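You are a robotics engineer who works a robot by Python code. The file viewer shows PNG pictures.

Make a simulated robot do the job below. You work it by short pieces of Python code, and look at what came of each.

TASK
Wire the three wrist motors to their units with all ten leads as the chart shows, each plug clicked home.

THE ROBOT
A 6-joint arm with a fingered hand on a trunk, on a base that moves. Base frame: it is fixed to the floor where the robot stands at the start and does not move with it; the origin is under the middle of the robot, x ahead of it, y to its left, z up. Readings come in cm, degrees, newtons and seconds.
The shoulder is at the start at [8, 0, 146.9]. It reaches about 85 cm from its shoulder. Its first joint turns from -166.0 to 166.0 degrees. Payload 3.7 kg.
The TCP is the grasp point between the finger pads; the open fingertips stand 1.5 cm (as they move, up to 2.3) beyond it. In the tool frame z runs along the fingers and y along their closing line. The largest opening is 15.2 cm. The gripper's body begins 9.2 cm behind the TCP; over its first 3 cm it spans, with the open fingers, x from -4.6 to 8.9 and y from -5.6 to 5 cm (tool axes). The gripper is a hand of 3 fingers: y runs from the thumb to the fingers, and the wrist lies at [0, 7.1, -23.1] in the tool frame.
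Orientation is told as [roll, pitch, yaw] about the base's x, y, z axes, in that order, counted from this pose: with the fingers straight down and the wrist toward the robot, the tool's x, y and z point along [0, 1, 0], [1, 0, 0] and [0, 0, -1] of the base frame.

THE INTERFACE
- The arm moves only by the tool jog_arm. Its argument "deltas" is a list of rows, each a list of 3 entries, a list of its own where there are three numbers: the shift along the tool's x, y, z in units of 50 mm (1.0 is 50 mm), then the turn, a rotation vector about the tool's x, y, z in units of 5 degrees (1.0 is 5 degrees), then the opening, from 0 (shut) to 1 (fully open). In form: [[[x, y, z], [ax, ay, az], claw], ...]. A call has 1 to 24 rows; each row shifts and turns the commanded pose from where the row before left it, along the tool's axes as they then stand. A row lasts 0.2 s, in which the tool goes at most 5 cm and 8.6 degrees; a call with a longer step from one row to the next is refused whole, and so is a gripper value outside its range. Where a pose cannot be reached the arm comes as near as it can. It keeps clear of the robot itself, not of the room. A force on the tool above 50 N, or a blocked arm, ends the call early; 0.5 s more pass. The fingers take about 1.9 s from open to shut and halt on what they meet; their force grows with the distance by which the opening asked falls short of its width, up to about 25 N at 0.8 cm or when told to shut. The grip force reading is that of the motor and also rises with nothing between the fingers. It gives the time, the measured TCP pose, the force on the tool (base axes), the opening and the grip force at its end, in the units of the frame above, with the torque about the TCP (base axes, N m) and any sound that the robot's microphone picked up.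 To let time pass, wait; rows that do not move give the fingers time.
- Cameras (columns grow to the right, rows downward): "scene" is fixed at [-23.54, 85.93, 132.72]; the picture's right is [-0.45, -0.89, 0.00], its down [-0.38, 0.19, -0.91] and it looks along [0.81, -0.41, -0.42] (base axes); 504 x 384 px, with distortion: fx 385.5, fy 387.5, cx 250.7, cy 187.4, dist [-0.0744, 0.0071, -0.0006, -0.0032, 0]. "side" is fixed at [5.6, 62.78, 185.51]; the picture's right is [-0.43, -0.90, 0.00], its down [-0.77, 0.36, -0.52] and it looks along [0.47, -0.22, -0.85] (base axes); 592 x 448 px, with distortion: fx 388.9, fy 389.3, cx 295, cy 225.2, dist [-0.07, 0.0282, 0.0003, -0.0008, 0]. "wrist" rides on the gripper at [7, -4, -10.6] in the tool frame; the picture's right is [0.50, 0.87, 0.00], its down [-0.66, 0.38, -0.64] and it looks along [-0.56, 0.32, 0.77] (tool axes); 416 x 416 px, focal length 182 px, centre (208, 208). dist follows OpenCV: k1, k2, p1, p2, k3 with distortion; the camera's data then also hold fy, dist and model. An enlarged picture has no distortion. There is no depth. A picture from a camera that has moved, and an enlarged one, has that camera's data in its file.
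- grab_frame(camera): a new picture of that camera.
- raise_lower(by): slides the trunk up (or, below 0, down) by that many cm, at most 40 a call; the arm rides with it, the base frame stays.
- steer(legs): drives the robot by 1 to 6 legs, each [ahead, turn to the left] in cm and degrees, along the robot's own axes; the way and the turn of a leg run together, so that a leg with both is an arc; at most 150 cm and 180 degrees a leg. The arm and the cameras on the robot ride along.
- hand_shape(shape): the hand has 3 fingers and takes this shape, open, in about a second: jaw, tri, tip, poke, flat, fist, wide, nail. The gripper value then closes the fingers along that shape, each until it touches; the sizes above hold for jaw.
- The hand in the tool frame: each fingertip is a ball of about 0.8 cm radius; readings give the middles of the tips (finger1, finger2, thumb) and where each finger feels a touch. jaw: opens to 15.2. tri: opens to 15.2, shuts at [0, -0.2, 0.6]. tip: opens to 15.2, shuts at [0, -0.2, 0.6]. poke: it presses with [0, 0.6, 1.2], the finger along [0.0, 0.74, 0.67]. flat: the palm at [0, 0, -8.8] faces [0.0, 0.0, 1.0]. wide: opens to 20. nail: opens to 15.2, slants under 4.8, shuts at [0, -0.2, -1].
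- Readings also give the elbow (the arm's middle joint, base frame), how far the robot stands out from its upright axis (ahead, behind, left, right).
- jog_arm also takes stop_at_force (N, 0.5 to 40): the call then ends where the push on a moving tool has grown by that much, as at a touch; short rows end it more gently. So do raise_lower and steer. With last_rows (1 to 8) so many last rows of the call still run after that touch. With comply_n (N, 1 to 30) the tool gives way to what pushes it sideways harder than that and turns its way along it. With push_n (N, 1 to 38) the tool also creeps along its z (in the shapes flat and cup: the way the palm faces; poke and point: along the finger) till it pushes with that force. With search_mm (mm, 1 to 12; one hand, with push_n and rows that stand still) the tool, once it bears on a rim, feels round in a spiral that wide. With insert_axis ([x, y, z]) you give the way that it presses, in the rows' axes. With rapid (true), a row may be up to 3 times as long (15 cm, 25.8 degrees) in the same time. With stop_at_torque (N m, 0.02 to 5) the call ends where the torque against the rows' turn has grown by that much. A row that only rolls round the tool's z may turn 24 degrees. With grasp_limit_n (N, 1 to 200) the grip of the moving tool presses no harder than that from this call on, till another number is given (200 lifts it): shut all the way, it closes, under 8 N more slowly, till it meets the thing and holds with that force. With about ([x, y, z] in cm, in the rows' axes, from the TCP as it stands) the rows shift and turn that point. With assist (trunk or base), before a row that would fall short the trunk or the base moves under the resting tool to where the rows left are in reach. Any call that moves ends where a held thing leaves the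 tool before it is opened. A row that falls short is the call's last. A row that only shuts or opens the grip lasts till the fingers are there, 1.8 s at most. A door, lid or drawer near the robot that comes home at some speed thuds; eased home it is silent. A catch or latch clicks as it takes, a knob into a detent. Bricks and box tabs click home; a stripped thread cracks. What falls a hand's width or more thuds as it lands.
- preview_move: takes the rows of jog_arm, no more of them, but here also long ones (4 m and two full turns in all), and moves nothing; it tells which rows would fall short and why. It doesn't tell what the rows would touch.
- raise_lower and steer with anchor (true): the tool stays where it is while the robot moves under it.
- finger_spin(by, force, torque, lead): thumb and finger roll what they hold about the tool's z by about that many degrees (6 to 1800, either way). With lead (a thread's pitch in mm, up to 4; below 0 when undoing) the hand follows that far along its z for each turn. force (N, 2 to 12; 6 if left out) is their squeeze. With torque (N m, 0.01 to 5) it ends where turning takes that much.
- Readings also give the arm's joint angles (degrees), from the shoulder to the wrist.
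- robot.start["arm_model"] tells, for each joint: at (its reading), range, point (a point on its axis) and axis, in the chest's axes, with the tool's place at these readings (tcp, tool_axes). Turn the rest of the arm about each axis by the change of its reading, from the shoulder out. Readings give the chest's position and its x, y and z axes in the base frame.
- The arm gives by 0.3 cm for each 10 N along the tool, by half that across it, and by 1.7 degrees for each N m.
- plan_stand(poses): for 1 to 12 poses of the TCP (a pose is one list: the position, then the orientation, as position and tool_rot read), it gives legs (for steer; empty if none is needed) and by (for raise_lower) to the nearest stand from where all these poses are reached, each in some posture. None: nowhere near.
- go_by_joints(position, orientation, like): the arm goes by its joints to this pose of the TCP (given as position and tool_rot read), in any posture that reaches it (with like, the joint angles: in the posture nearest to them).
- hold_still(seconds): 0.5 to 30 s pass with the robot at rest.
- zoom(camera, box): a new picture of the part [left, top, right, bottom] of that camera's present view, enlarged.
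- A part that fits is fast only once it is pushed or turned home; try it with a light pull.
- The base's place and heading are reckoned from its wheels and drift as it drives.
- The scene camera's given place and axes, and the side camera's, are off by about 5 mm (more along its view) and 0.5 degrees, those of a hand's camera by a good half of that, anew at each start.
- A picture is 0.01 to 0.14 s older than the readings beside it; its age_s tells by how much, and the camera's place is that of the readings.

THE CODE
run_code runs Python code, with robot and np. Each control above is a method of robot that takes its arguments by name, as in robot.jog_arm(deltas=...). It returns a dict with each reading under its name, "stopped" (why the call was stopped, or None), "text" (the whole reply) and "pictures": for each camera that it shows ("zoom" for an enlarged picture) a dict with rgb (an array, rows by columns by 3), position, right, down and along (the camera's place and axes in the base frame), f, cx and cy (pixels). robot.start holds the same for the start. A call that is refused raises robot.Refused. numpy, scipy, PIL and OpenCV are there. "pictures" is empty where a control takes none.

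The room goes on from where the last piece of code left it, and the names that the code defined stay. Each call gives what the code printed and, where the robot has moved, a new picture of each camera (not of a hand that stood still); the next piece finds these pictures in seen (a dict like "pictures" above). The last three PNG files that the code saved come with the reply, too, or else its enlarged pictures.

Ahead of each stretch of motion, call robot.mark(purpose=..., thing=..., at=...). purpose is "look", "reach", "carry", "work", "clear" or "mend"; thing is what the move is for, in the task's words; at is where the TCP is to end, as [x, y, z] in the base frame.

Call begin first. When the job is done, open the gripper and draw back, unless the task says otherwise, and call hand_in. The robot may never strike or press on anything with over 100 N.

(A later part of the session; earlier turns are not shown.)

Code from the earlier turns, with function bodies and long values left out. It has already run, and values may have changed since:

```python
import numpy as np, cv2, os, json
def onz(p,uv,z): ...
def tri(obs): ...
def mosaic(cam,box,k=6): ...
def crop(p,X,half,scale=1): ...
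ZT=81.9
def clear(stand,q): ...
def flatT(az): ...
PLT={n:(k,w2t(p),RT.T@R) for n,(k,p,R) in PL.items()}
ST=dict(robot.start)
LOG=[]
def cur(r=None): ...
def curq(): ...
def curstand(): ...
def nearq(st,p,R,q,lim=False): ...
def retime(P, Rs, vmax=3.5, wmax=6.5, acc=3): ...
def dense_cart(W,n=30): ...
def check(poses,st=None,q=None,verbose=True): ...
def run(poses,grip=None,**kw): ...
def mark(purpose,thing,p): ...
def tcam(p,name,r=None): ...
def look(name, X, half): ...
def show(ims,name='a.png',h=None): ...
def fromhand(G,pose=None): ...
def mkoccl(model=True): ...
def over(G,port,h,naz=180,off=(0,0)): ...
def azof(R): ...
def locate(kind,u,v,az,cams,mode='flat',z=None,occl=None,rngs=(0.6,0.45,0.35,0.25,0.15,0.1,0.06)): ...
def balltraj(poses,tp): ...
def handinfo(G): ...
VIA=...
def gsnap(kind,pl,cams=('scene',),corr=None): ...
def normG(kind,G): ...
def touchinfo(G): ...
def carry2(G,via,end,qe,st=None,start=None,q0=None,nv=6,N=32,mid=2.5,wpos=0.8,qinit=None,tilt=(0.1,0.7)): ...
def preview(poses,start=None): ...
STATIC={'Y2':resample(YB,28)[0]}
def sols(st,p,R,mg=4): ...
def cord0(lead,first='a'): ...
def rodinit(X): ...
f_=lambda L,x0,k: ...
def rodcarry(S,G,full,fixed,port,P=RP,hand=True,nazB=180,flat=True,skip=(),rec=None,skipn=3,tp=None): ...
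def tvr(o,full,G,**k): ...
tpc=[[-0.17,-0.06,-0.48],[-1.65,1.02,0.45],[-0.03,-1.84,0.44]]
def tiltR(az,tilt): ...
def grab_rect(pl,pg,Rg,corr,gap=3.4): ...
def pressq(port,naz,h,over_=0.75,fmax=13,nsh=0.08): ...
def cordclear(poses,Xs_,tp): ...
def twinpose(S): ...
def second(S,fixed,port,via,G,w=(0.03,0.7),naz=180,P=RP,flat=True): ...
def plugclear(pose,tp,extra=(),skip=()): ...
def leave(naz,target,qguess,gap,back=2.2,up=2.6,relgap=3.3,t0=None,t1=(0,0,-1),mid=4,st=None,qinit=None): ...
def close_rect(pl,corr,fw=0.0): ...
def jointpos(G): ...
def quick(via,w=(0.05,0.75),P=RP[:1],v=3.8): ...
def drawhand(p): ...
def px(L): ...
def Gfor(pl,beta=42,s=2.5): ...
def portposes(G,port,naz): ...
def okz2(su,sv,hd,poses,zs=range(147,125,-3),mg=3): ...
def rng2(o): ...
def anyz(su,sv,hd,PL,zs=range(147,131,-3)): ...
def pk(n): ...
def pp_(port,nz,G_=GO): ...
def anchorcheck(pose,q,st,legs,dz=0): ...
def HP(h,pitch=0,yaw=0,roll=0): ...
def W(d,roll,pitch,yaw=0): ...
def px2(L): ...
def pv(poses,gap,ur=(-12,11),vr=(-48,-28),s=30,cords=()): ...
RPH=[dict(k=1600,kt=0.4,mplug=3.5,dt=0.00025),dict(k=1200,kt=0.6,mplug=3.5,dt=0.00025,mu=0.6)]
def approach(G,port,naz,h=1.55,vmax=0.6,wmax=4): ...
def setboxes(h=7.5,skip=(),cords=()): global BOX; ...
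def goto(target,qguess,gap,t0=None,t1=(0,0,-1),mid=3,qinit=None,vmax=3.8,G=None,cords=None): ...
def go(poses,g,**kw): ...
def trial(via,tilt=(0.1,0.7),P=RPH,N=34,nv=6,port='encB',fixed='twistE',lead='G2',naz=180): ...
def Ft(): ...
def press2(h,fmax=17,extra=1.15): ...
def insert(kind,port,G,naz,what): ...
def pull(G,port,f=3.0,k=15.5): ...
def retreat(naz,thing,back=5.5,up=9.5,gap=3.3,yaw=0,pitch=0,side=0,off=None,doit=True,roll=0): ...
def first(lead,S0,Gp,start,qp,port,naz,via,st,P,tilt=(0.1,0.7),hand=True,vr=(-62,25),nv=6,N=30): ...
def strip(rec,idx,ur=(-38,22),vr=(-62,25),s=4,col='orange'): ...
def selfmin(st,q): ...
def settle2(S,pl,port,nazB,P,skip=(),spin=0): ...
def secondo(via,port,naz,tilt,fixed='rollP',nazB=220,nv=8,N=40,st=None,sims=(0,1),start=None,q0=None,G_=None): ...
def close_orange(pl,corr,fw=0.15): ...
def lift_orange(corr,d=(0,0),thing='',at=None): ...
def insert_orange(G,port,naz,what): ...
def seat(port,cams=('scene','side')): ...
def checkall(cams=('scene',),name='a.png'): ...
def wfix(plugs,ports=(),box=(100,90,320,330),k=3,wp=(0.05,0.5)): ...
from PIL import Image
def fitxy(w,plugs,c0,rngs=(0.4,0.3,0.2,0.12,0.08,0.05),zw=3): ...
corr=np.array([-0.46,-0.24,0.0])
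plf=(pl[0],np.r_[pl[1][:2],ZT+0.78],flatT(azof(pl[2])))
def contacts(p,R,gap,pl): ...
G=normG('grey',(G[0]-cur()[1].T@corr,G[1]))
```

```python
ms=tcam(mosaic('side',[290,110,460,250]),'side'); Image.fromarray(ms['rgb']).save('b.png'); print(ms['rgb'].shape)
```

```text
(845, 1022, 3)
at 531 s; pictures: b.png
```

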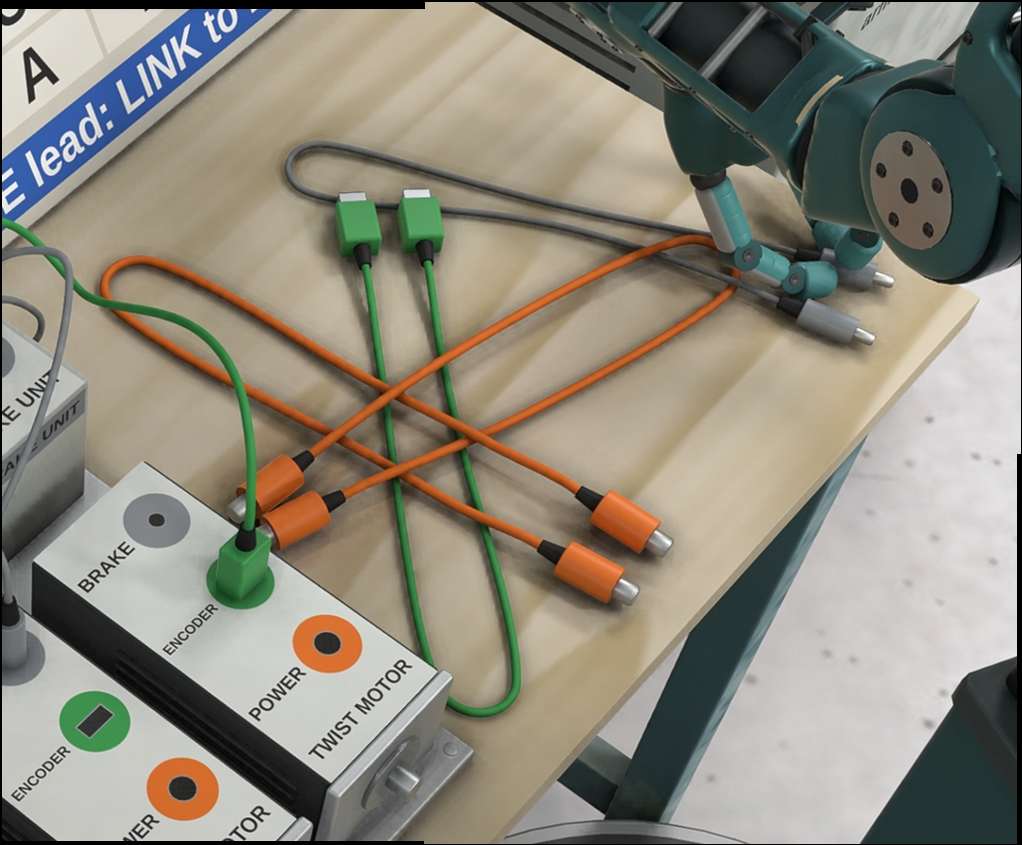

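```python
px=[(735,280),(660,253),(560,228),(450,212),(380,205),(320,197),(293,180),(292,160),(315,146),(370,155),(450,180),(560,207),(680,228)]
VIA['Y3']=[tuple(onz(ms,np.array(x,float),ZT+0.25)[:2]) for x in px]; print(np.round(VIA['Y3'],1).tolist())
Vs={cm:look(cm,PLT['Y3a'][1],7) for cm in('scene','side')}
pl,ims=locate('grey',-29.9,-52.4,-166,list(Vs.values()),occl=mkoccl()); PLT['Y3a']=pl
gb=fromhand(G); PLT['Y3b']=('grey',gb[0]+corr,flatT(azof(gb[1])))
X0=cord0('Y3','b'); S0=rodinit(X0)
p,R=cur(); start=(p+[0.3,0.1,3.0],R); st=curstand(); qp=nearq(st,*start,curq())
full,o,rec,qe=first('Y3',S0,G,start,qp,'brkB',222,[(-22,-50,96),(-8,-33,113),(4,-14,121),(7,-6,119),(5.5,-10,104)],st,RPH,tilt=(0.1,0.75))
print(len(rec),qe.round()); strip(rec,np.linspace(0,len(rec)-1,8).astype(int))
```

```text
[[-22.7, -51.5], [-18.2, -50.3], [-12.7, -47.9], [-7.1, -44.5], [-3.6, -42.1], [-0.6, -40.2], [1.5, -40.2], [2.6, -41.4], [2.3, -43.3], [-0.7, -45.0], [-5.5, -46.6], [-11.7, -49.3], [-18.0, -52.7]]
grey [-30.07 -52.32  82.61] az -168.9 pitch 0.0 roll 0.0 res 0.017
  rows 23 margins [ 96.  62.   6. 105.   5.   5.] hand 3.8 arm 14.4 maxdq 8 end [ -50.    4.   97.  -11.  -38. -123.]
   [[-27, -56, 87], [-24, -52, 93], [-19, -47, 99], [-15, -42, 105], [-11, -36, 110], [-6, -30, 114], [-2, -24, 118], [3, -17, 121], [6, -9, 118], [6, -8, 109], [6, -11, 100], [5, -11, 95]]
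   cords 2.2 self 7.5
   gaps [{}, {}] [([-13.3, -30.8, 82.7], -109, 0, 0.5), ([-14.8, -33.9, 82.7], -105, 0, -1.0)]
   [[5, -11, 93], [5, -11, 99], [4, -7, 103], [2, -2, 102], [-2, 0, 99], [-7, 1, 95], [-12, -1, 95], [-10, -5, 92], [-9, -9, 88], [-8, -14, 85], [-9, -20, 83], [-11, -25, 83], [-13, -31, 83]]
   [[5, -11, 93], [5, -11, 99], [1, -8, 102], [-4, -6, 99], [-7, -5, 94], [-9, -2, 88], [-7, 0, 84], [-6, -5, 83], [-8, -11, 83], [-10, -17, 83], [-12, -22, 83], [-13, -28, 83], [-15, -34, 83]]
30 [ -50.    4.   97.  -11.  -38. -123.]
at 531 s; pictures: a.png
```

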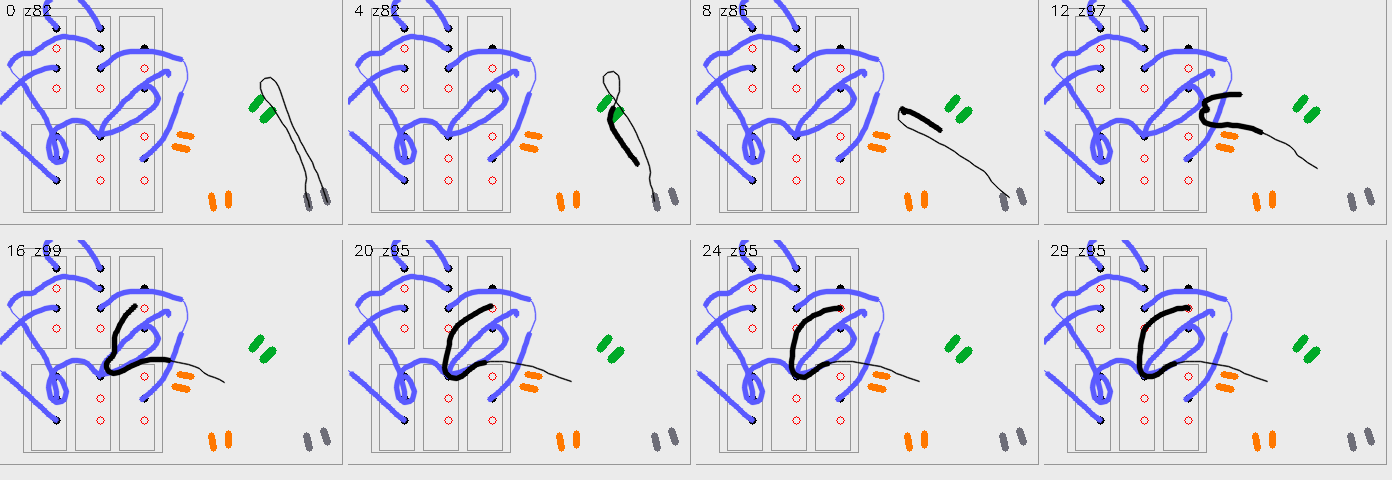

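```python
def tryarc(via,naz,tilt=(0.1,0.75),vmax=2.6,P=RPH,port='brkB',lead='Y3'):
    e1=over(G,port,2.6,naz); qe=[q for q in sols(st,*e1) if q[4]<0][0]; setboxes(cords=list(STATIC))
    Dn=carry2(G,via,e1,qe,st=st,start=start,q0=qp,nv=6,N=30,tilt=tilt); setboxes()
    full=retime(*Dn,vmax=vmax,wmax=6,acc=3); c=check(full,st=st,q=qp); print('  ',[fromhand(G,x)[0].round().astype(int).tolist() for x in full[::3]])
    print('   cords',min(cordclear(full,list(STATIC.values()),tpc)))
    fl=full+[over(G,port,h,naz) for h in(1.5,0.7,0,0)]; rec=[]
    o=rodcarry(S0,G,fl,None,port,P=P,tp=tpc,rec=rec,hand=True,flat=lead[0]=='G')
    for x in o: print('  ',x['X'][::4].round().astype(int).tolist())
    return full,o,rec,Dn
import time; t0=time.time()
A1=tryarc([(-22,-51,95),(-9,-40,108),(1,-26,114),(5,-14,112),(5,-11,103)],222)
A2=tryarc([(-22,-51,95),(-9,-42,108),(1,-30,118),(5,-17,117),(5,-11,104)],222)
print(time.time()-t0)
rec=[A1[2][i] for i in np.linspace(8,len(A1[2])-1,4).astype(int)]+[A2[2][i] for i in np.linspace(8,len(A2[2])-1,4).astype(int)]
strip(rec,range(8))
```

```text
rows 33 margins [108.  61.   5. 116.  12.   5.] hand 3.8 arm 14.4 maxdq 7 end [ -50.    4.   97.  -11.  -38. -123.]
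   [[-27, -56, 86], [-25, -53, 91], [-20, -50, 97], [-16, -46, 102], [-11, -42, 106], [-6, -37, 110], [-1, -31, 113], [2, -23, 114], [4, -16, 112], [5, -11, 105], [5, -12, 98]]
   cords 2.2
   gaps [{}, {}] [([-17.1, -38.5, 82.7], -119, 0, 0.6), ([-18.3, -39.7, 82.7], -109, 2, -1.0)]
   [[5, -11, 93], [5, -11, 99], [1, -9, 103], [-4, -7, 101], [-8, -6, 97], [-12, -6, 92], [-17, -8, 90], [-14, -13, 90], [-11, -17, 87], [-10, -23, 84], [-12, -28, 83], [-14, -33, 83], [-17, -39, 83]]
   [[5, -11, 93], [5, -11, 99], [1, -9, 102], [-4, -8, 99], [-7, -8, 94], [-9, -8, 88], [-6, -7, 83], [-7, -12, 84], [-10, -18, 83], [-13, -23, 82], [-15, -28, 82], [-16, -34, 83], [-18, -40, 83]]
  rows 36 margins [107.  65.   6. 116.   5.   5.] hand 3.8 arm 14.4 maxdq 6 end [ -50.    4.   97.  -11.  -38. -123.]
   [[-27, -56, 86], [-25, -53, 91], [-20, -50, 97], [-15, -47, 102], [-11, -43, 107], [-6, -39, 111], [-1, -34, 116], [2, -27, 119], [5, -20, 118], [5, -14, 113], [5, -11, 105], [5, -11, 98]]
   cords 2.1
   gaps [{}, {}] [([-13.5, -36.3, 82.7], -110, 0, 0.4), ([-15.9, -38.3, 82.7], -104, 0, -0.5)]
   [[5, -11, 93], [5, -11, 99], [1, -9, 102], [-4, -7, 100], [-7, -6, 95], [-8, -3, 89], [-9, -2, 84], [-8, -7, 84], [-8, -13, 85], [-9, -19, 84], [-10, -25, 84], [-11, -31, 83], [-13, -36, 83]]
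   [[5, -11, 93], [5, -11, 99], [1, -11, 104], [-4, -12, 103], [-8, -13, 99], [-9, -11, 93], [-5, -8, 92], [-6, -13, 92], [-9, -17, 88], [-11, -22, 85], [-13, -27, 83], [-14, -33, 83], [-16, -38, 83]]
148.20998001098633
at 531 s; pictures: a.png
```

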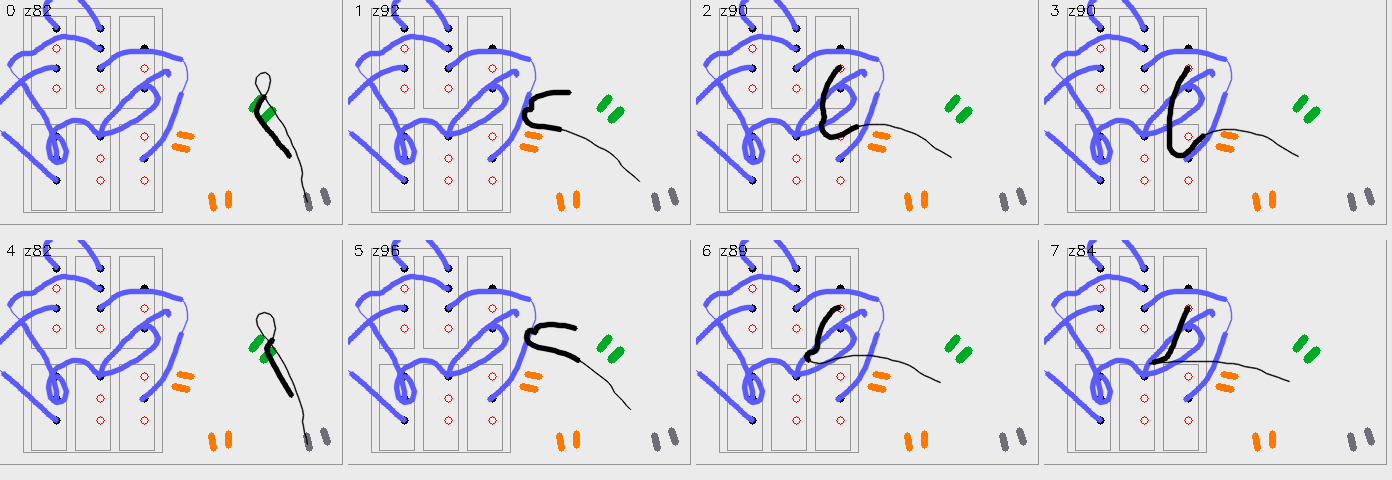

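```python
def hballs(full,skipn=3,hand=True,tp=None,skip=()):
    L=[]
    for k_,x in STATIC.items():
        if k_ in skip: continue
        s=np.r_[0,np.cumsum(np.linalg.norm(np.diff(x,axis=0),axis=1))]; ss=np.arange(0,s[-1],0.9); y=np.stack([np.interp(ss,s,x[:,j]) for j in range(3)],1)
        L.append(np.c_[y,np.full(len(y),0.75)])
    S=np.vstack(L) if L else np.zeros((0,4))
    if not hand: return lambda t:S
    bt=balltraj(full,ST['fingertips'] if tp is None else tp); return lambda t:np.vstack([bt(t)+[0,0,100 if t<skipn*0.2 else 0,0],S])
t0=time.time()
A3=tryarc([(-21,-56,95),(-10,-54,110),(1,-49,123),(6,-40,123),(6,-27,113),(5,-15,104)],222,tilt=(0.15,0.9),vmax=3.0)
print(time.time()-t0)
strip(A3[2],np.linspace(6,len(A3[2])-1,8).astype(int)); print(ST['trunk travel'])
```

```text
rows 35 margins [114.  61.   8. 103.  30.   5.] hand 3.8 arm 14.4 maxdq 7 end [ -50.    4.   97.  -11.  -38. -123.]
   [[-27, -57, 86], [-24, -56, 92], [-18, -56, 99], [-13, -55, 106], [-8, -54, 113], [-2, -51, 120], [4, -44, 123], [7, -36, 121], [7, -28, 115], [6, -21, 109], [5, -15, 103], [5, -11, 96]]
   cords 2.2
   gaps [{}, {}] [([-15.2, -42.9, 82.7], -136, -2, -0.1), ([-19.1, -44.8, 82.7], -119, 0, -0.6)]
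   [[5, -11, 93], [5, -11, 99], [5, -8, 104], [2, -5, 100], [1, -10, 96], [-1, -14, 93], [-5, -17, 93], [-2, -21, 92], [-2, -25, 87], [-4, -30, 84], [-7, -34, 83], [-11, -39, 83], [-15, -43, 83]]
   [[5, -11, 93], [5, -11, 99], [0, -10, 103], [-5, -11, 100], [-6, -14, 96], [-4, -17, 90], [0, -18, 88], [-2, -22, 90], [-7, -26, 87], [-10, -30, 84], [-14, -34, 83], [-16, -40, 83], [-19, -45, 83]]
97.42376279830933
Traceback (most recent call last):
  File "code369", line 13, in <module>
    strip(A3[2],np.linspace(6,len(A3[2])-1,8).astype(int)); print(ST['trunk travel'])
                                                                  ~~^^^^^^^^^^^^^^^^
KeyError: 'trunk travel'
at 531 s; pictures: a.png
```

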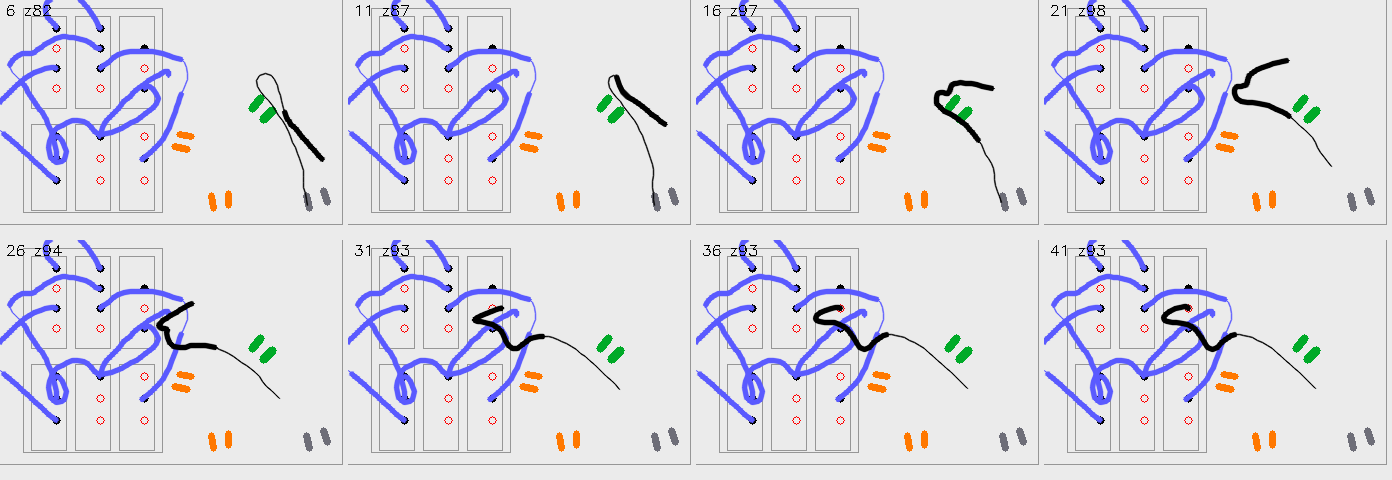

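```python
e1=over(G,'brkB',2.6,222)
mark('carry','first plug of the grey TWIST lead to BRAKE UNIT B',e1[0])
p,R=cur(); r=run([(p+[0.1*z,0.0,z],R) for z in(0.5,1.4,2.6,3.6)]); print(r['fingertips'],r.get('touch'))
G1,V=gsnap('grey',('grey',fromhand(G)[0]+corr,fromhand(G)[1]),corr=corr); G1=normG('grey',(G1[0]-cur()[1].T@corr,G1[1])); handinfo(G1); touchinfo(G1)
```

```text
t=532.6 tcp [-25.65 -55.93  87.11] F [ 1.   0.1 -0.9] gap 1.75 ff 7.9 q [  -3    1   84  -41  -83 -164] zc 146.07 | touch: [[0.23, 0.33, 1.12], [-1.1, 0.24, 0.42], [-0.18, -0.97, 0.61]] ; joints allow a turn about the tool's z of: [80.0, 0.0]
   left [ 0.2  -0.11  0.12] 0.36
[[0.48, 0.3, 0.14], [-1.24, 0.79, 0.4], [0.02, -1.65, 0.54]] [[0.23, 0.33, 1.12], [-1.1, 0.24, 0.42], [-0.18, -0.97, 0.61]]
  fit moved [ 0.05 -0.15 -0.01] [ 1.4 -1.5 -6.3] res 0.006
  tips in plug frame [[-0.04, 1.33, -2.51], [-1.26, 0.21, -3.24], [1.46, 0.0, -2.89]] beta 40
  tips in plug frame [[0.17, 1.36, -2.0], [-1.13, 0.35, -2.74], [1.55, -0.1, -2.39]] beta 40
  touches in plug frame [[-0.12, 0.61, -1.39], [-0.6, 0.17, -2.75], [0.86, 0.06, -2.31]]
at 533 s; pictures: scene, wrist, side, a.png
```

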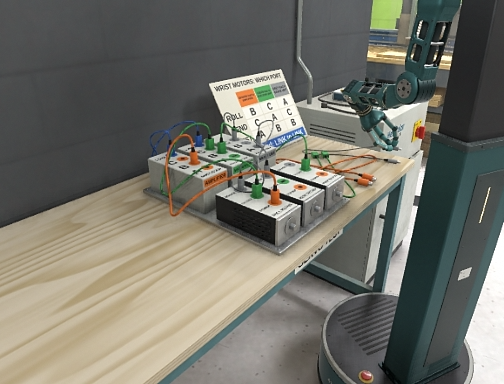

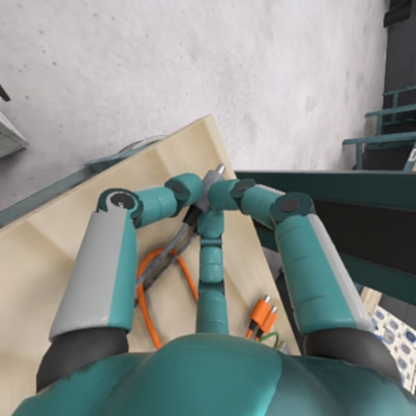

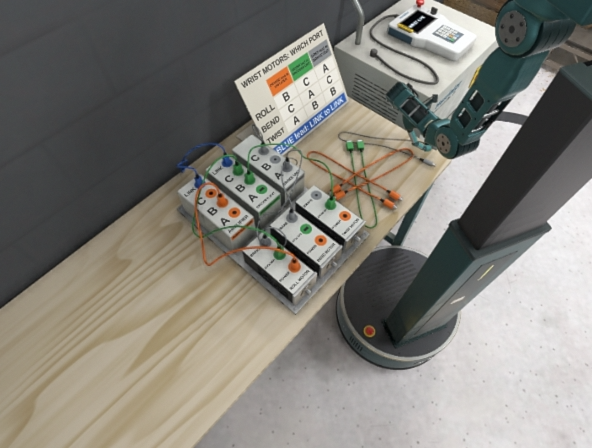

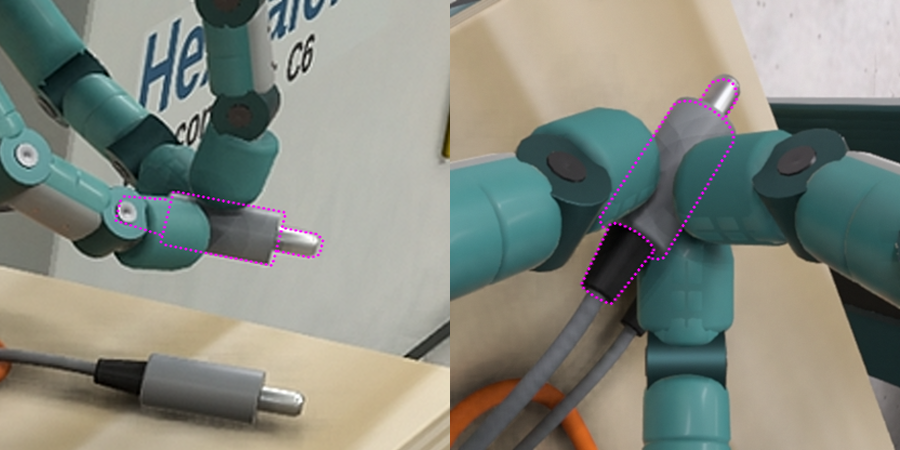

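```python
G=G1; st=curstand()
e1=over(G,'brkB',2.6,222); qe=[q for q in sols(st,*e1) if q[4]<0][0]; setboxes(cords=list(STATIC))
Dn=carry2(G,[(-20,-56.5,97),(-9,-55.5,113),(1,-52,127),(6,-43,127),(6.5,-28,114),(5,-15,104)],e1,qe,nv=7,N=34,tilt=(0.15,0.9)); setboxes()
full=retime(*Dn,vmax=3.0,wmax=6,acc=3); c=check(full)
for i,x in enumerate(full): 
    a,Ra=fromhand(G,x); print(i,a.round(),'pitch %.0f'%np.degrees(np.arcsin(Ra[2,2])),c['Q'][i].round(),np.round(clear(st,c['Q'][i]),1))
```

```text
rows 39 margins [112.  61.   5.  99.  29.   5.] hand 3.7 arm 14.4 maxdq 6 end [ -52.    4.   98.  -16.  -41. -119.]
0 [-27. -57.  87.] pitch -5 [  -5.    0.   86.  -42.  -84. -163.] [ 8.5 19.6]
1 [-26. -57.  88.] pitch -5 [  -8.   -1.   89.  -44.  -84. -164.] [ 9.3 20.6]
2 [-25. -57.  90.] pitch -4 [ -12.   -3.   94.  -47.  -85. -164.] [11.  21.8]
3 [-24. -57.  92.] pitch -4 [ -16.   -4.   98.  -50.  -85. -164.] [13.  23.1]
4 [-22. -56.  94.] pitch -5 [ -19.   -5.  103.  -53.  -85. -165.] [15.4 23.5]
5 [-20. -56.  96.] pitch -6 [ -22.   -5.  107.  -56.  -85. -165.] [17.8 23.6]
6 [-19. -56.  99.] pitch -7 [ -24.   -4.  111.  -58.  -86. -166.] [20.1 23.5]
7 [-17. -56. 101.] pitch -9 [ -25.   -3.  114.  -60.  -86. -166.] [21.7 23.4]
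8 [-15. -56. 104.] pitch -11 [ -26.   -2.  118.  -62.  -86. -167.] [23.3 23.4]
9 [-14. -56. 106.] pitch -14 [ -27.   -1.  121.  -63.  -86. -167.] [25.1 23.4]
10 [-12. -56. 109.] pitch -17 [ -28.    1.  125.  -64.  -85. -167.] [27.  23.4]
11 [-11. -56. 111.] pitch -20 [ -29.    2.  128.  -65.  -84. -167.] [29.  23.5]
12 [ -9. -56. 114.] pitch -22 [ -30.    4.  131.  -65.  -83. -167.] [30.9 23.6]
13 [ -7. -56. 116.] pitch -25 [ -31.    5.  133.  -65.  -80. -166.] [31.8 23.7]
14 [ -6. -55. 118.] pitch -27 [ -31.    6.  136.  -65.  -78. -166.] [32.4 23.9]
15 [ -4. -55. 121.] pitch -28 [ -32.    7.  137.  -64.  -75. -165.] [33.  23.7]
16 [ -2. -54. 123.] pitch -29 [ -33.    8.  139.  -63.  -71. -164.] [33.3 23.4]
17 [ -0. -53. 125.] pitch -30 [ -34.    9.  140.  -62.  -68. -162.] [32.9 23.2]
18 [  1. -51. 127.] pitch -30 [ -35.    9.  141.  -61.  -65. -161.] [32.5 23. ]
19 [  3. -49. 128.] pitch -31 [ -36.    9.  142.  -59.  -62. -159.] [32.1 22.9]
20 [  4. -47. 128.] pitch -32 [ -38.    8.  142.  -56.  -59. -157.] [31.6 22.9]
21 [  5. -44. 127.] pitch -33 [ -40.    7.  142.  -53.  -57. -155.] [31.2 23.1]
22 [  6. -41. 125.] pitch -36 [ -41.    6.  141.  -51.  -57. -153.] [30.8 23.3]
23 [  7. -39. 123.] pitch -38 [ -43.    5.  140.  -48.  -56. -152.] [30.6 23.6]
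24 [  7. -36. 122.] pitch -41 [ -44.    4.  138.  -46.  -56. -150.] [30.3 23.6]
25 [  7. -34. 120.] pitch -44 [ -45.    3.  137.  -43.  -56. -148.] [28.9 23.5]
26 [  7. -32. 118.] pitch -47 [ -47.    2.  136.  -41.  -56. -147.] [26.9 23.5]
27 [  7. -29. 116.] pitch -50 [ -48.    2.  134.  -38.  -56. -145.] [24.8 23.5]
28 [  7. -27. 114.] pitch -54 [ -49.    2.  132.  -35.  -56. -144.] [22.8 23.3]
29 [  6. -24. 112.] pitch -58 [ -50.    2.  130.  -31.  -56. -142.] [20.8 22.8]
30 [  6. -22. 110.] pitch -62 [ -50.    2.  127.  -28.  -55. -140.] [18.7 22.3]
31 [  6. -19. 108.] pitch -67 [ -51.    2.  124.  -25.  -55. -138.] [16.6 21.7]
32 [  5. -17. 106.] pitch -73 [ -51.    2.  121.  -21.  -54. -135.] [14.3 21. ]
33 [  5. -15. 104.] pitch -79 [ -50.    3.  117.  -17.  -52. -132.] [12.2 20.2]
34 [  5. -14. 102.] pitch -85 [ -49.    3.  112.  -14.  -50. -128.] [10.2 19.3]
35 [  5. -13. 100.] pitch -89 [ -49.    4.  107.  -12.  -48. -124.] [ 8.2 18.4]
36 [  5. -12.  97.] pitch -86 [ -49.    4.  101.  -11.  -44. -120.] [ 5.7 16. ]
37 [  5. -11.  96.] pitch -88 [ -51.    4.   98.  -15.  -41. -119.] [ 4.1 14.7]
38 [  5. -11.  95.] pitch -90 [ -52.    4.   98.  -16.  -41. -119.] [ 3.7 14.4]
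at 533 s; pictures: none, as the robot has not moved
```

```python
def subpath(full,i0,i1,vmax=3.0,wmax=6,acc=3):
    return retime(*dense_cart([cur()]+list(full[i0:i1+1])),vmax=vmax,wmax=wmax,acc=acc)
ps=subpath(full,1,15); 
if preview(ps):
    r=run(ps); print(r['fingertips'])
def pile(name='b.png',box=(290,90,460,250)):
    m=tcam(mosaic('side',list(box)),'side'); m2=tcam(mosaic('scene',[270,110,430,200]),'scene')
    a=m['rgb']; b=cv2.resize(m2['rgb'],(a.shape[1],int(m2['rgb'].shape[0]*a.shape[1]/m2['rgb'].shape[1])))
    Image.fromarray(np.vstack([a,b])).save(name); return m,m2
ms,mc=pile()
```

```text
preview: every row is in reach
t=536.5 tcp [ -3.72 -52.75 122.18] F [0.5 0.4 0.1] gap 1.56 ff 5.1 q [ -32    8  137  -64  -75 -165] zc 146.07 | touch: [-, [-1.04, 0.2, 0.56], [-0.27, -0.98, 0.64]] ; joints allow a turn about the tool's z of: [80.0, 0.0]
   left [-0.06  0.29  0.03] 0.43
[[0.71, 0.38, 0.25], [-1.39, 0.79, 0.56], [-0.01, -1.61, 0.58]]
at 537 s; pictures: scene, wrist, side, b.png
```

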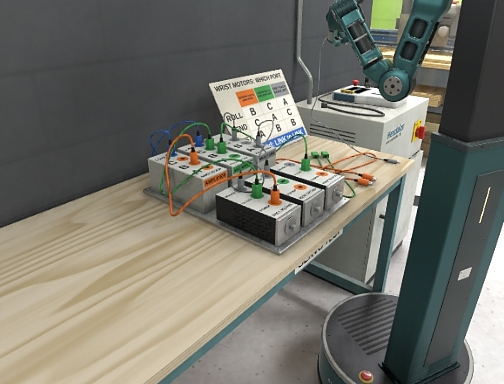

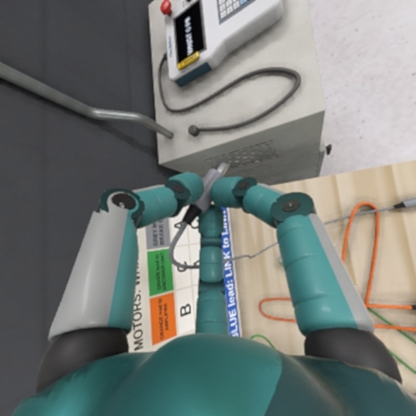

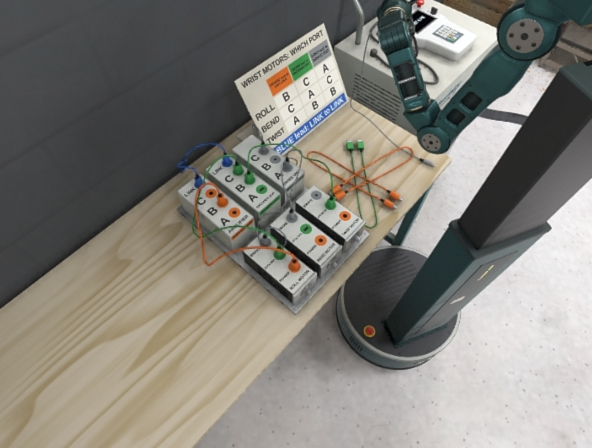

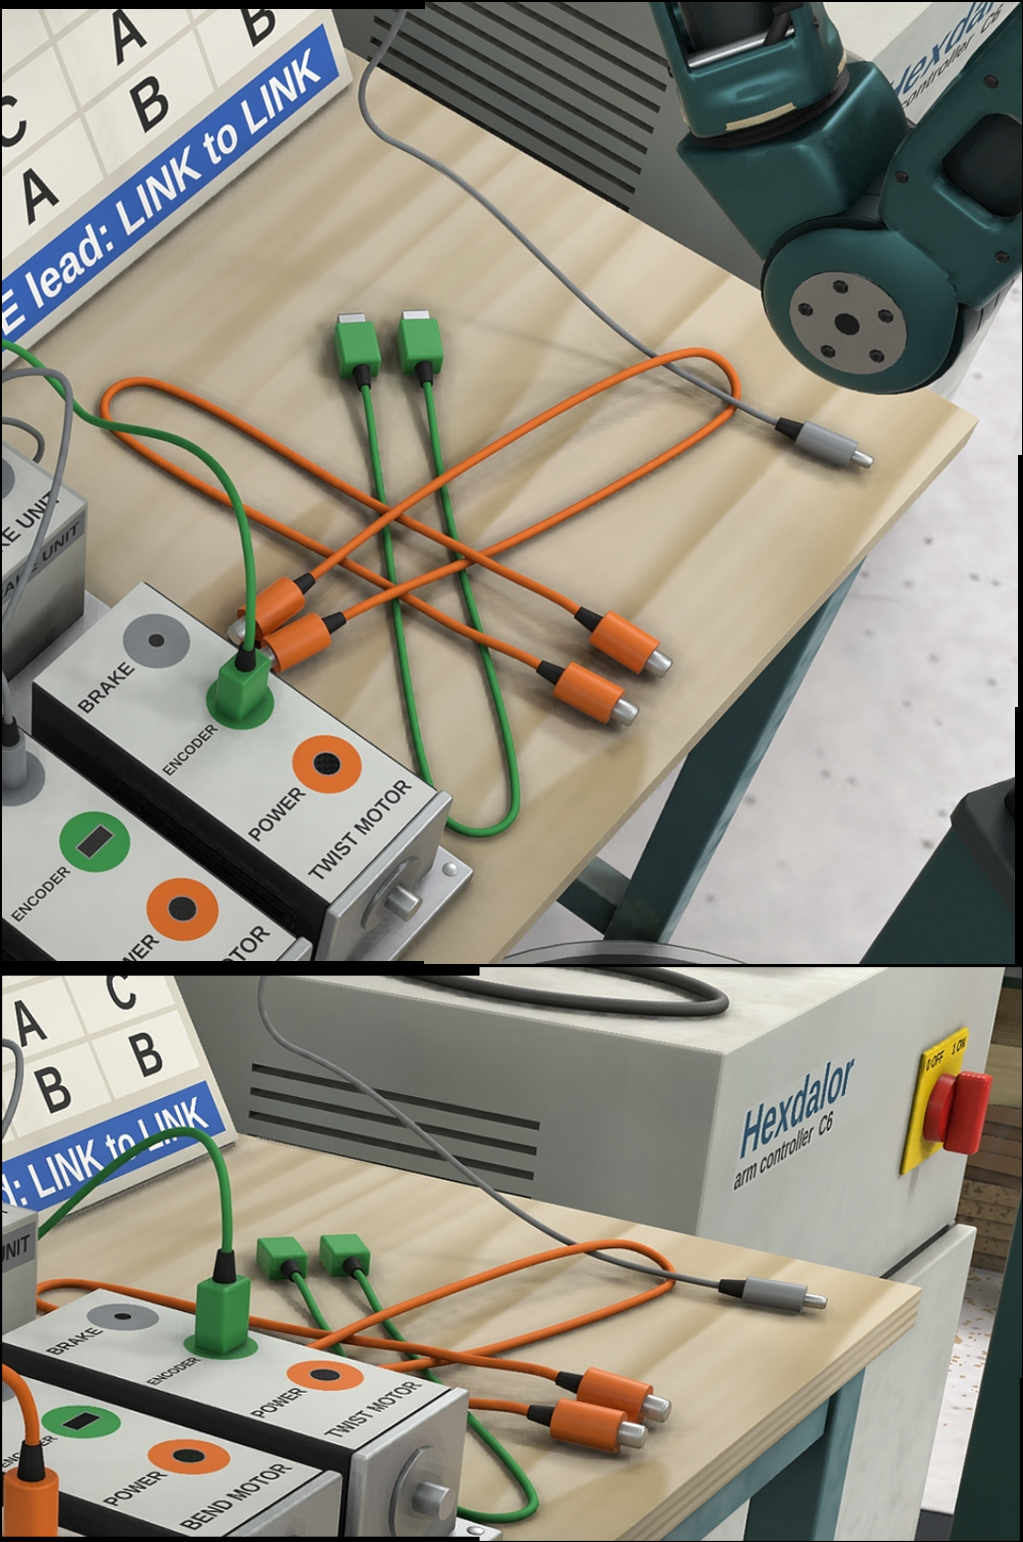

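```python
st=curstand(); setboxes(cords=list(STATIC))
Dn=carry2(G,[(4,-54,126),(12,-51,130),(13,-42,126),(9,-28,114),(5.5,-15,104)],e1,qe,nv=7,N=34,tilt=(0.1,0.9)); setboxes()
full=retime(*Dn,vmax=2.5,wmax=6,acc=3); c=check(full)
for i,x in enumerate(full): 
    a,Ra=fromhand(G,x); print(i,a.round(),'pitch %.0f'%np.degrees(np.arcsin(Ra[2,2])),c['Q'][i].round(),np.round(clear(st,c['Q'][i]),1),round(np.linalg.norm(a-5*Ra[:,2]-[-18,-50,83]),1))
a,Ra=fromhand(G); print(np.linalg.norm(a-5*Ra[:,2]-[-18,-50,83]))
```

```text
rows 31 margins [112.  66.  10. 101.  42.   7.] hand 3.7 arm 14.4 maxdq 6 end [ -52.    4.   98.  -16.  -41. -119.]
0 [ -3. -55. 121.] pitch -29 [ -31.    8.  137.  -63.  -73. -165.] [32.9 23.6] 43.8
1 [ -2. -55. 122.] pitch -30 [ -31.    9.  137.  -61.  -72. -165.] [32.5 23.4] 45.3
2 [  0. -55. 124.] pitch -32 [ -29.   12.  137.  -58.  -70. -163.] [31.3 23.2] 47.6
3 [  3. -54. 125.] pitch -34 [ -28.   14.  136.  -56.  -68. -162.] [30.1 23.1] 49.8
4 [  5. -54. 126.] pitch -35 [ -28.   16.  135.  -53.  -65. -160.] [28.8 23.1] 51.9
5 [  7. -53. 128.] pitch -36 [ -27.   17.  134.  -51.  -62. -159.] [27.5 23.2] 53.9
6 [  9. -52. 129.] pitch -36 [ -27.   19.  132.  -48.  -59. -157.] [26.2 23.2] 55.7
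7 [ 11. -51. 130.] pitch -36 [ -27.   19.  131.  -45.  -56. -155.] [25.1 23.2] 57.3
8 [ 13. -48. 130.] pitch -37 [ -28.   19.  130.  -42.  -53. -153.] [24.3 23. ] 58.1
9 [ 14. -46. 129.] pitch -38 [ -29.   18.  130.  -40.  -52. -152.] [24.  22.8] 58.0
10 [ 14. -44. 127.] pitch -40 [ -30.   16.  131.  -38.  -51. -151.] [24.1 22.7] 57.2
11 [ 13. -42. 126.] pitch -42 [ -32.   14.  131.  -36.  -51. -150.] [24.5 22.6] 56.2
12 [ 13. -40. 124.] pitch -44 [ -33.   12.  132.  -35.  -51. -149.] [25.  22.7] 55.0
13 [ 12. -38. 123.] pitch -46 [ -34.   10.  132.  -33.  -51. -148.] [25.6 22.9] 53.9
14 [ 12. -36. 121.] pitch -48 [ -35.    8.  133.  -31.  -51. -147.] [26.2 23.3] 52.7
15 [ 11. -34. 119.] pitch -51 [ -36.    6.  133.  -29.  -51. -146.] [26.5 23.7] 51.7
16 [ 10. -32. 118.] pitch -54 [ -37.    4.  133.  -27.  -50. -145.] [26.1 23.6] 50.8
17 [  9. -30. 116.] pitch -57 [ -38.    3.  132.  -24.  -49. -144.] [25.7 23.5] 50.1
18 [  9. -28. 114.] pitch -60 [ -38.    1.  131.  -21.  -49. -142.] [24.9 23.4] 49.6
19 [  8. -26. 113.] pitch -64 [ -39.    1.  129.  -18.  -48. -141.] [23.1 23.4] 49.3
20 [  8. -24. 111.] pitch -68 [ -40.    0.  127.  -15.  -47. -139.] [21.3 23.4] 49.1
21 [  8. -22. 110.] pitch -71 [ -40.    0.  125.  -12.  -47. -137.] [19.4 23.4] 48.9
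22 [  7. -20. 108.] pitch -75 [ -41.    0.  122.   -9.  -46. -135.] [17.5 22.8] 48.9
23 [  7. -18. 106.] pitch -79 [ -42.    0.  119.   -7.  -45. -133.] [15.5 22.1] 48.9
24 [  6. -16. 105.] pitch -81 [ -43.    1.  116.   -5.  -45. -131.] [13.4 21.2] 48.8
25 [  6. -14. 103.] pitch -82 [ -44.    1.  112.   -4.  -44. -128.] [11.2 20.2] 48.7
26 [  5. -13. 101.] pitch -82 [ -44.    2.  107.   -3.  -43. -125.] [ 9. 19.] 48.4
27 [  5. -12.  98.] pitch -81 [ -45.    3.  102.   -5.  -41. -122.] [ 6.9 17.1] 48.1
28 [  5. -12.  96.] pitch -84 [ -48.    4.   98.  -10.  -40. -120.] [ 4.8 15.2] 48.0
29 [  5. -11.  96.] pitch -88 [ -51.    4.   98.  -14.  -40. -119.] [ 3.9 14.6] 48.3
30 [  5. -11.  95.] pitch -90 [ -52.    4.   98.  -16.  -41. -119.] [ 3.7 14.4] 48.5
43.132079305076566
at 537 s; pictures: none, as the robot has not moved
```

```python
ps=subpath(full,1,7,vmax=1.8)
if preview(ps):
    r=run(ps); print(r['fingertips'])
ms,mc=pile()
```

```text
preview: every row is in reach
t=539.4 tcp [  9.99 -48.72 131.1 ] F [-0.2 -0.9 -1.2] gap 1.63 ff 5.0 q [ -28   19  131  -46  -56 -155] zc 146.07 | touch: [-, [-1.08, 0.24, 0.53], [-0.26, -1.03, 0.6]] ; joints allow a turn about the tool's z of: [100.0, -10.0]
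   left [-0.07 -0.04 -0.1 ] 0.28
[[0.71, 0.38, 0.25], [-1.34, 0.82, 0.5], [-0.01, -1.61, 0.58]]
at 540 s; pictures: scene, wrist, side, b.png
```

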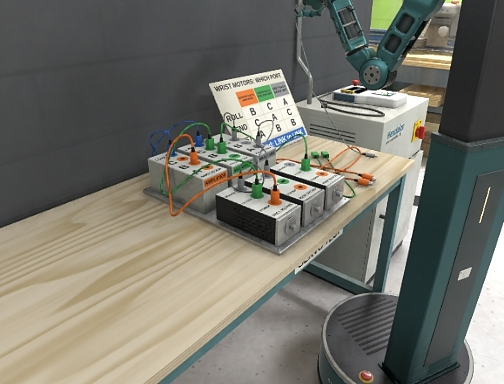

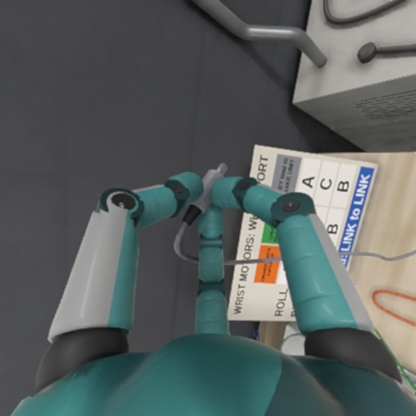

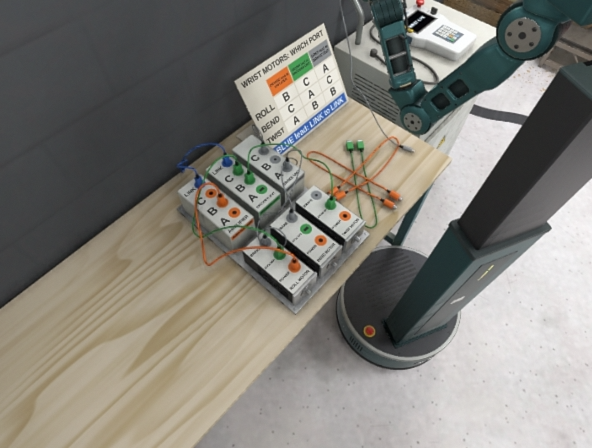

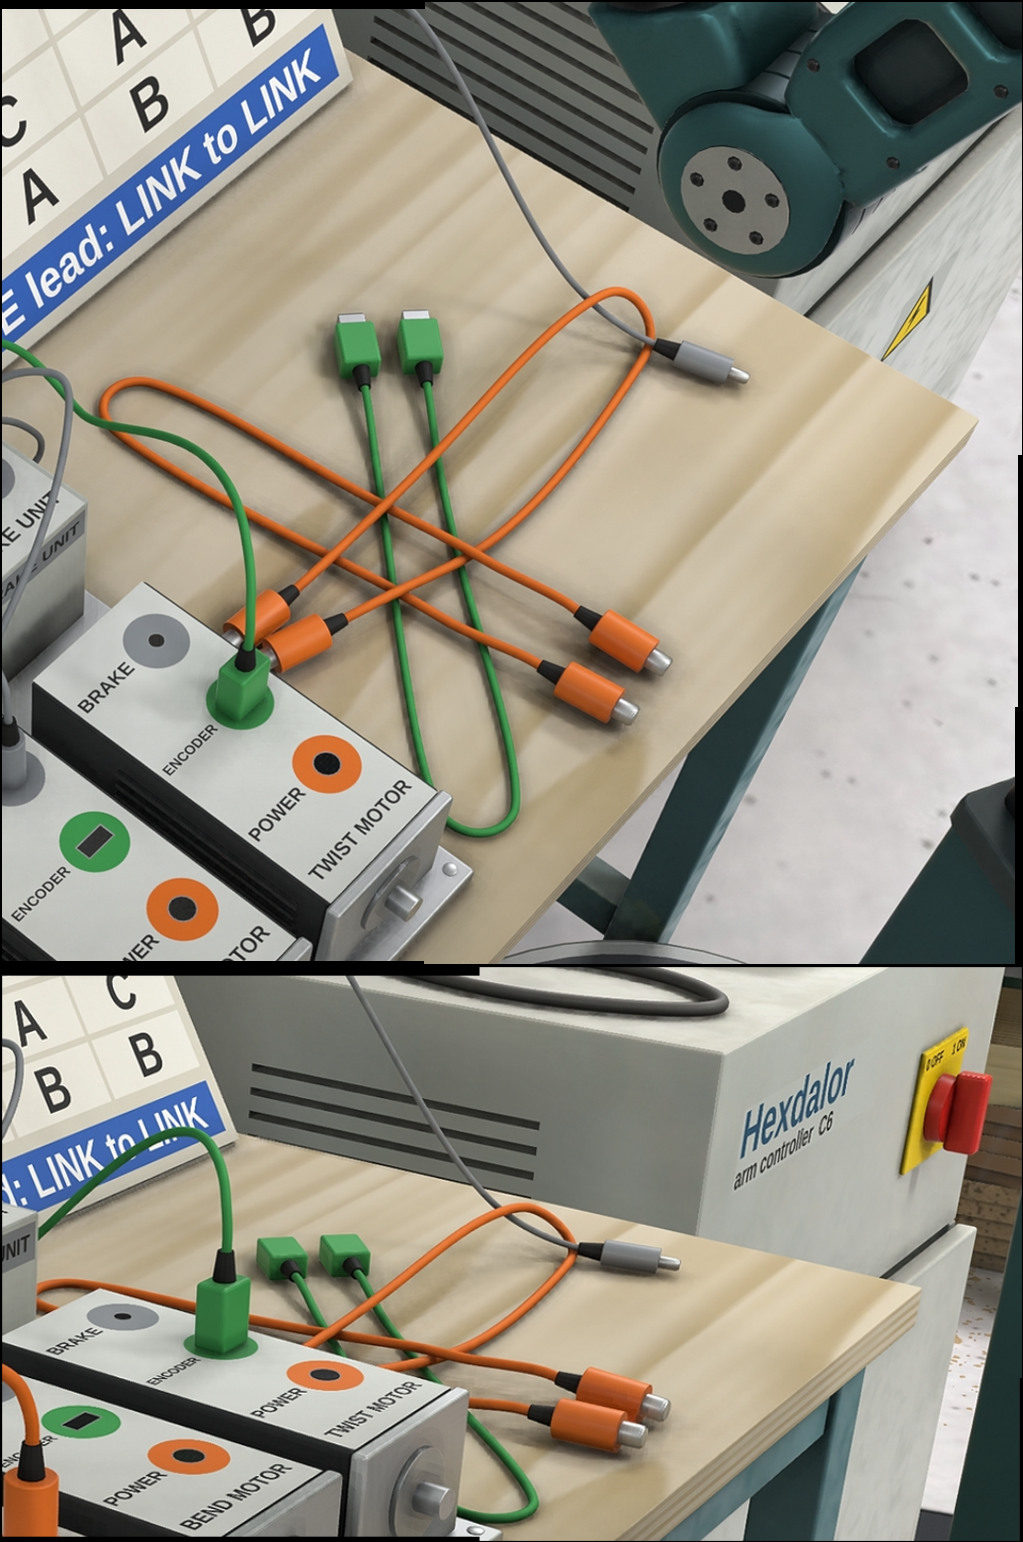

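```python
p,R=cur(); ps=retime(*dense_cart([(p,R),(p+[0.5,1.0,9.5],R)]),vmax=1.5,acc=2); c=check(ps)
if c and preview(ps):
    r=run(ps); print(r['fingertips'])
ms,mc=pile()
```

```text
rows 8 margins [135.  86.  13. 119.  45.   3.] hand 24.6 arm 23.2 maxdq 3 end [ -29.   36.  134.  -41.  -70. -169.]
   preview: every row is in reach
t=545.7 tcp [ 10.51 -47.5  140.52] F [-0.3 -0.2 -0.8] gap 1.63 ff 4.5 q [ -29   36  134  -41  -70 -169] zc 146.07 | touch: [-, [-1.13, 0.18, 0.49], [-0.32, -1.0, 0.66]] ; joints allow a turn about the tool's z of: [90.0, 0.0]
   left [-0.02 -0.22  0.08] 0.0
[[0.71, 0.38, 0.25], [-1.34, 0.82, 0.5], [-0.01, -1.61, 0.58]]
at 547 s; pictures: scene, wrist, side, b.png
```

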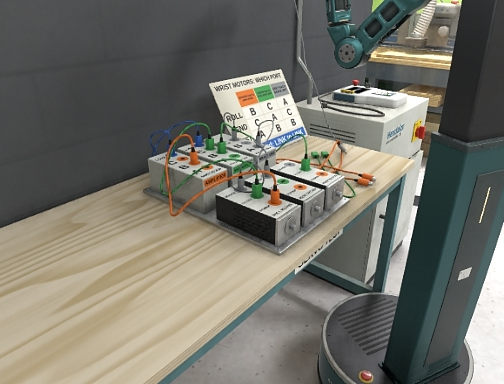

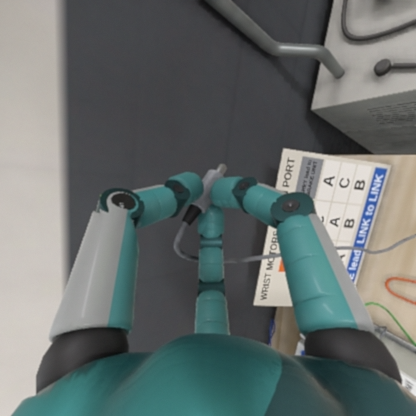

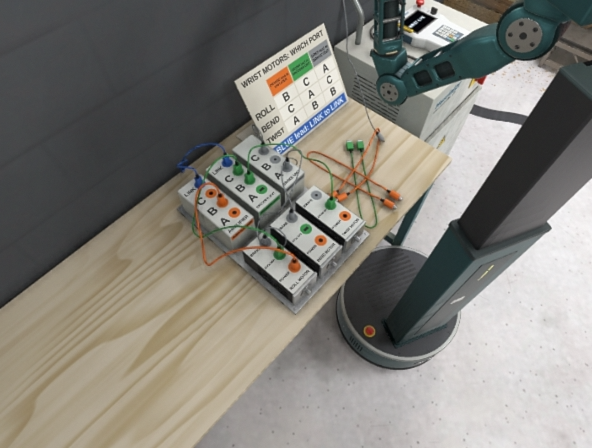

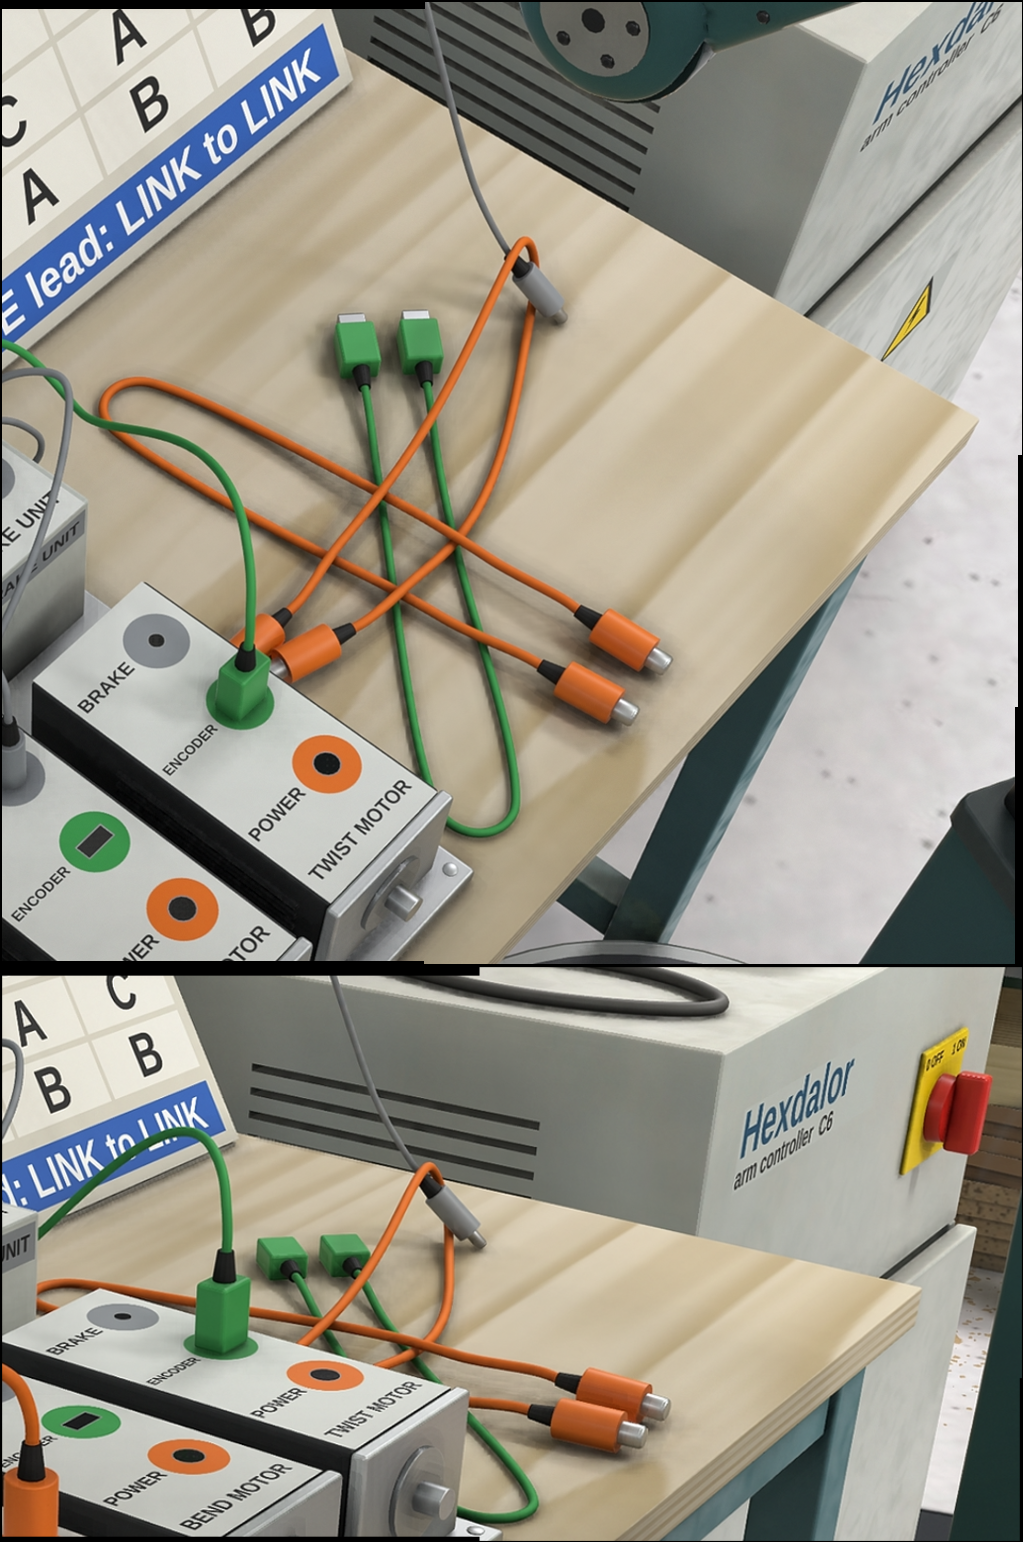

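```python
Xa=tri([ms,mc],[(562,322),(485*mc['rgb'].shape[1]/1022,(1246-966)*mc['rgb'].shape[1]/1022)]) if False else None
Vs={cm:look(cm,[-12,-49,85],6) for cm in('side','scene')}
show([crop(v,np.array([-12,-49,85.]),110,3)['rgb'] for v in Vs.values()],'a.png')
print(ms['rgb'].shape,mc['rgb'].shape)
```

```text
(965, 1023, 3) (542, 960, 3)
at 550 s; pictures: a.png
```

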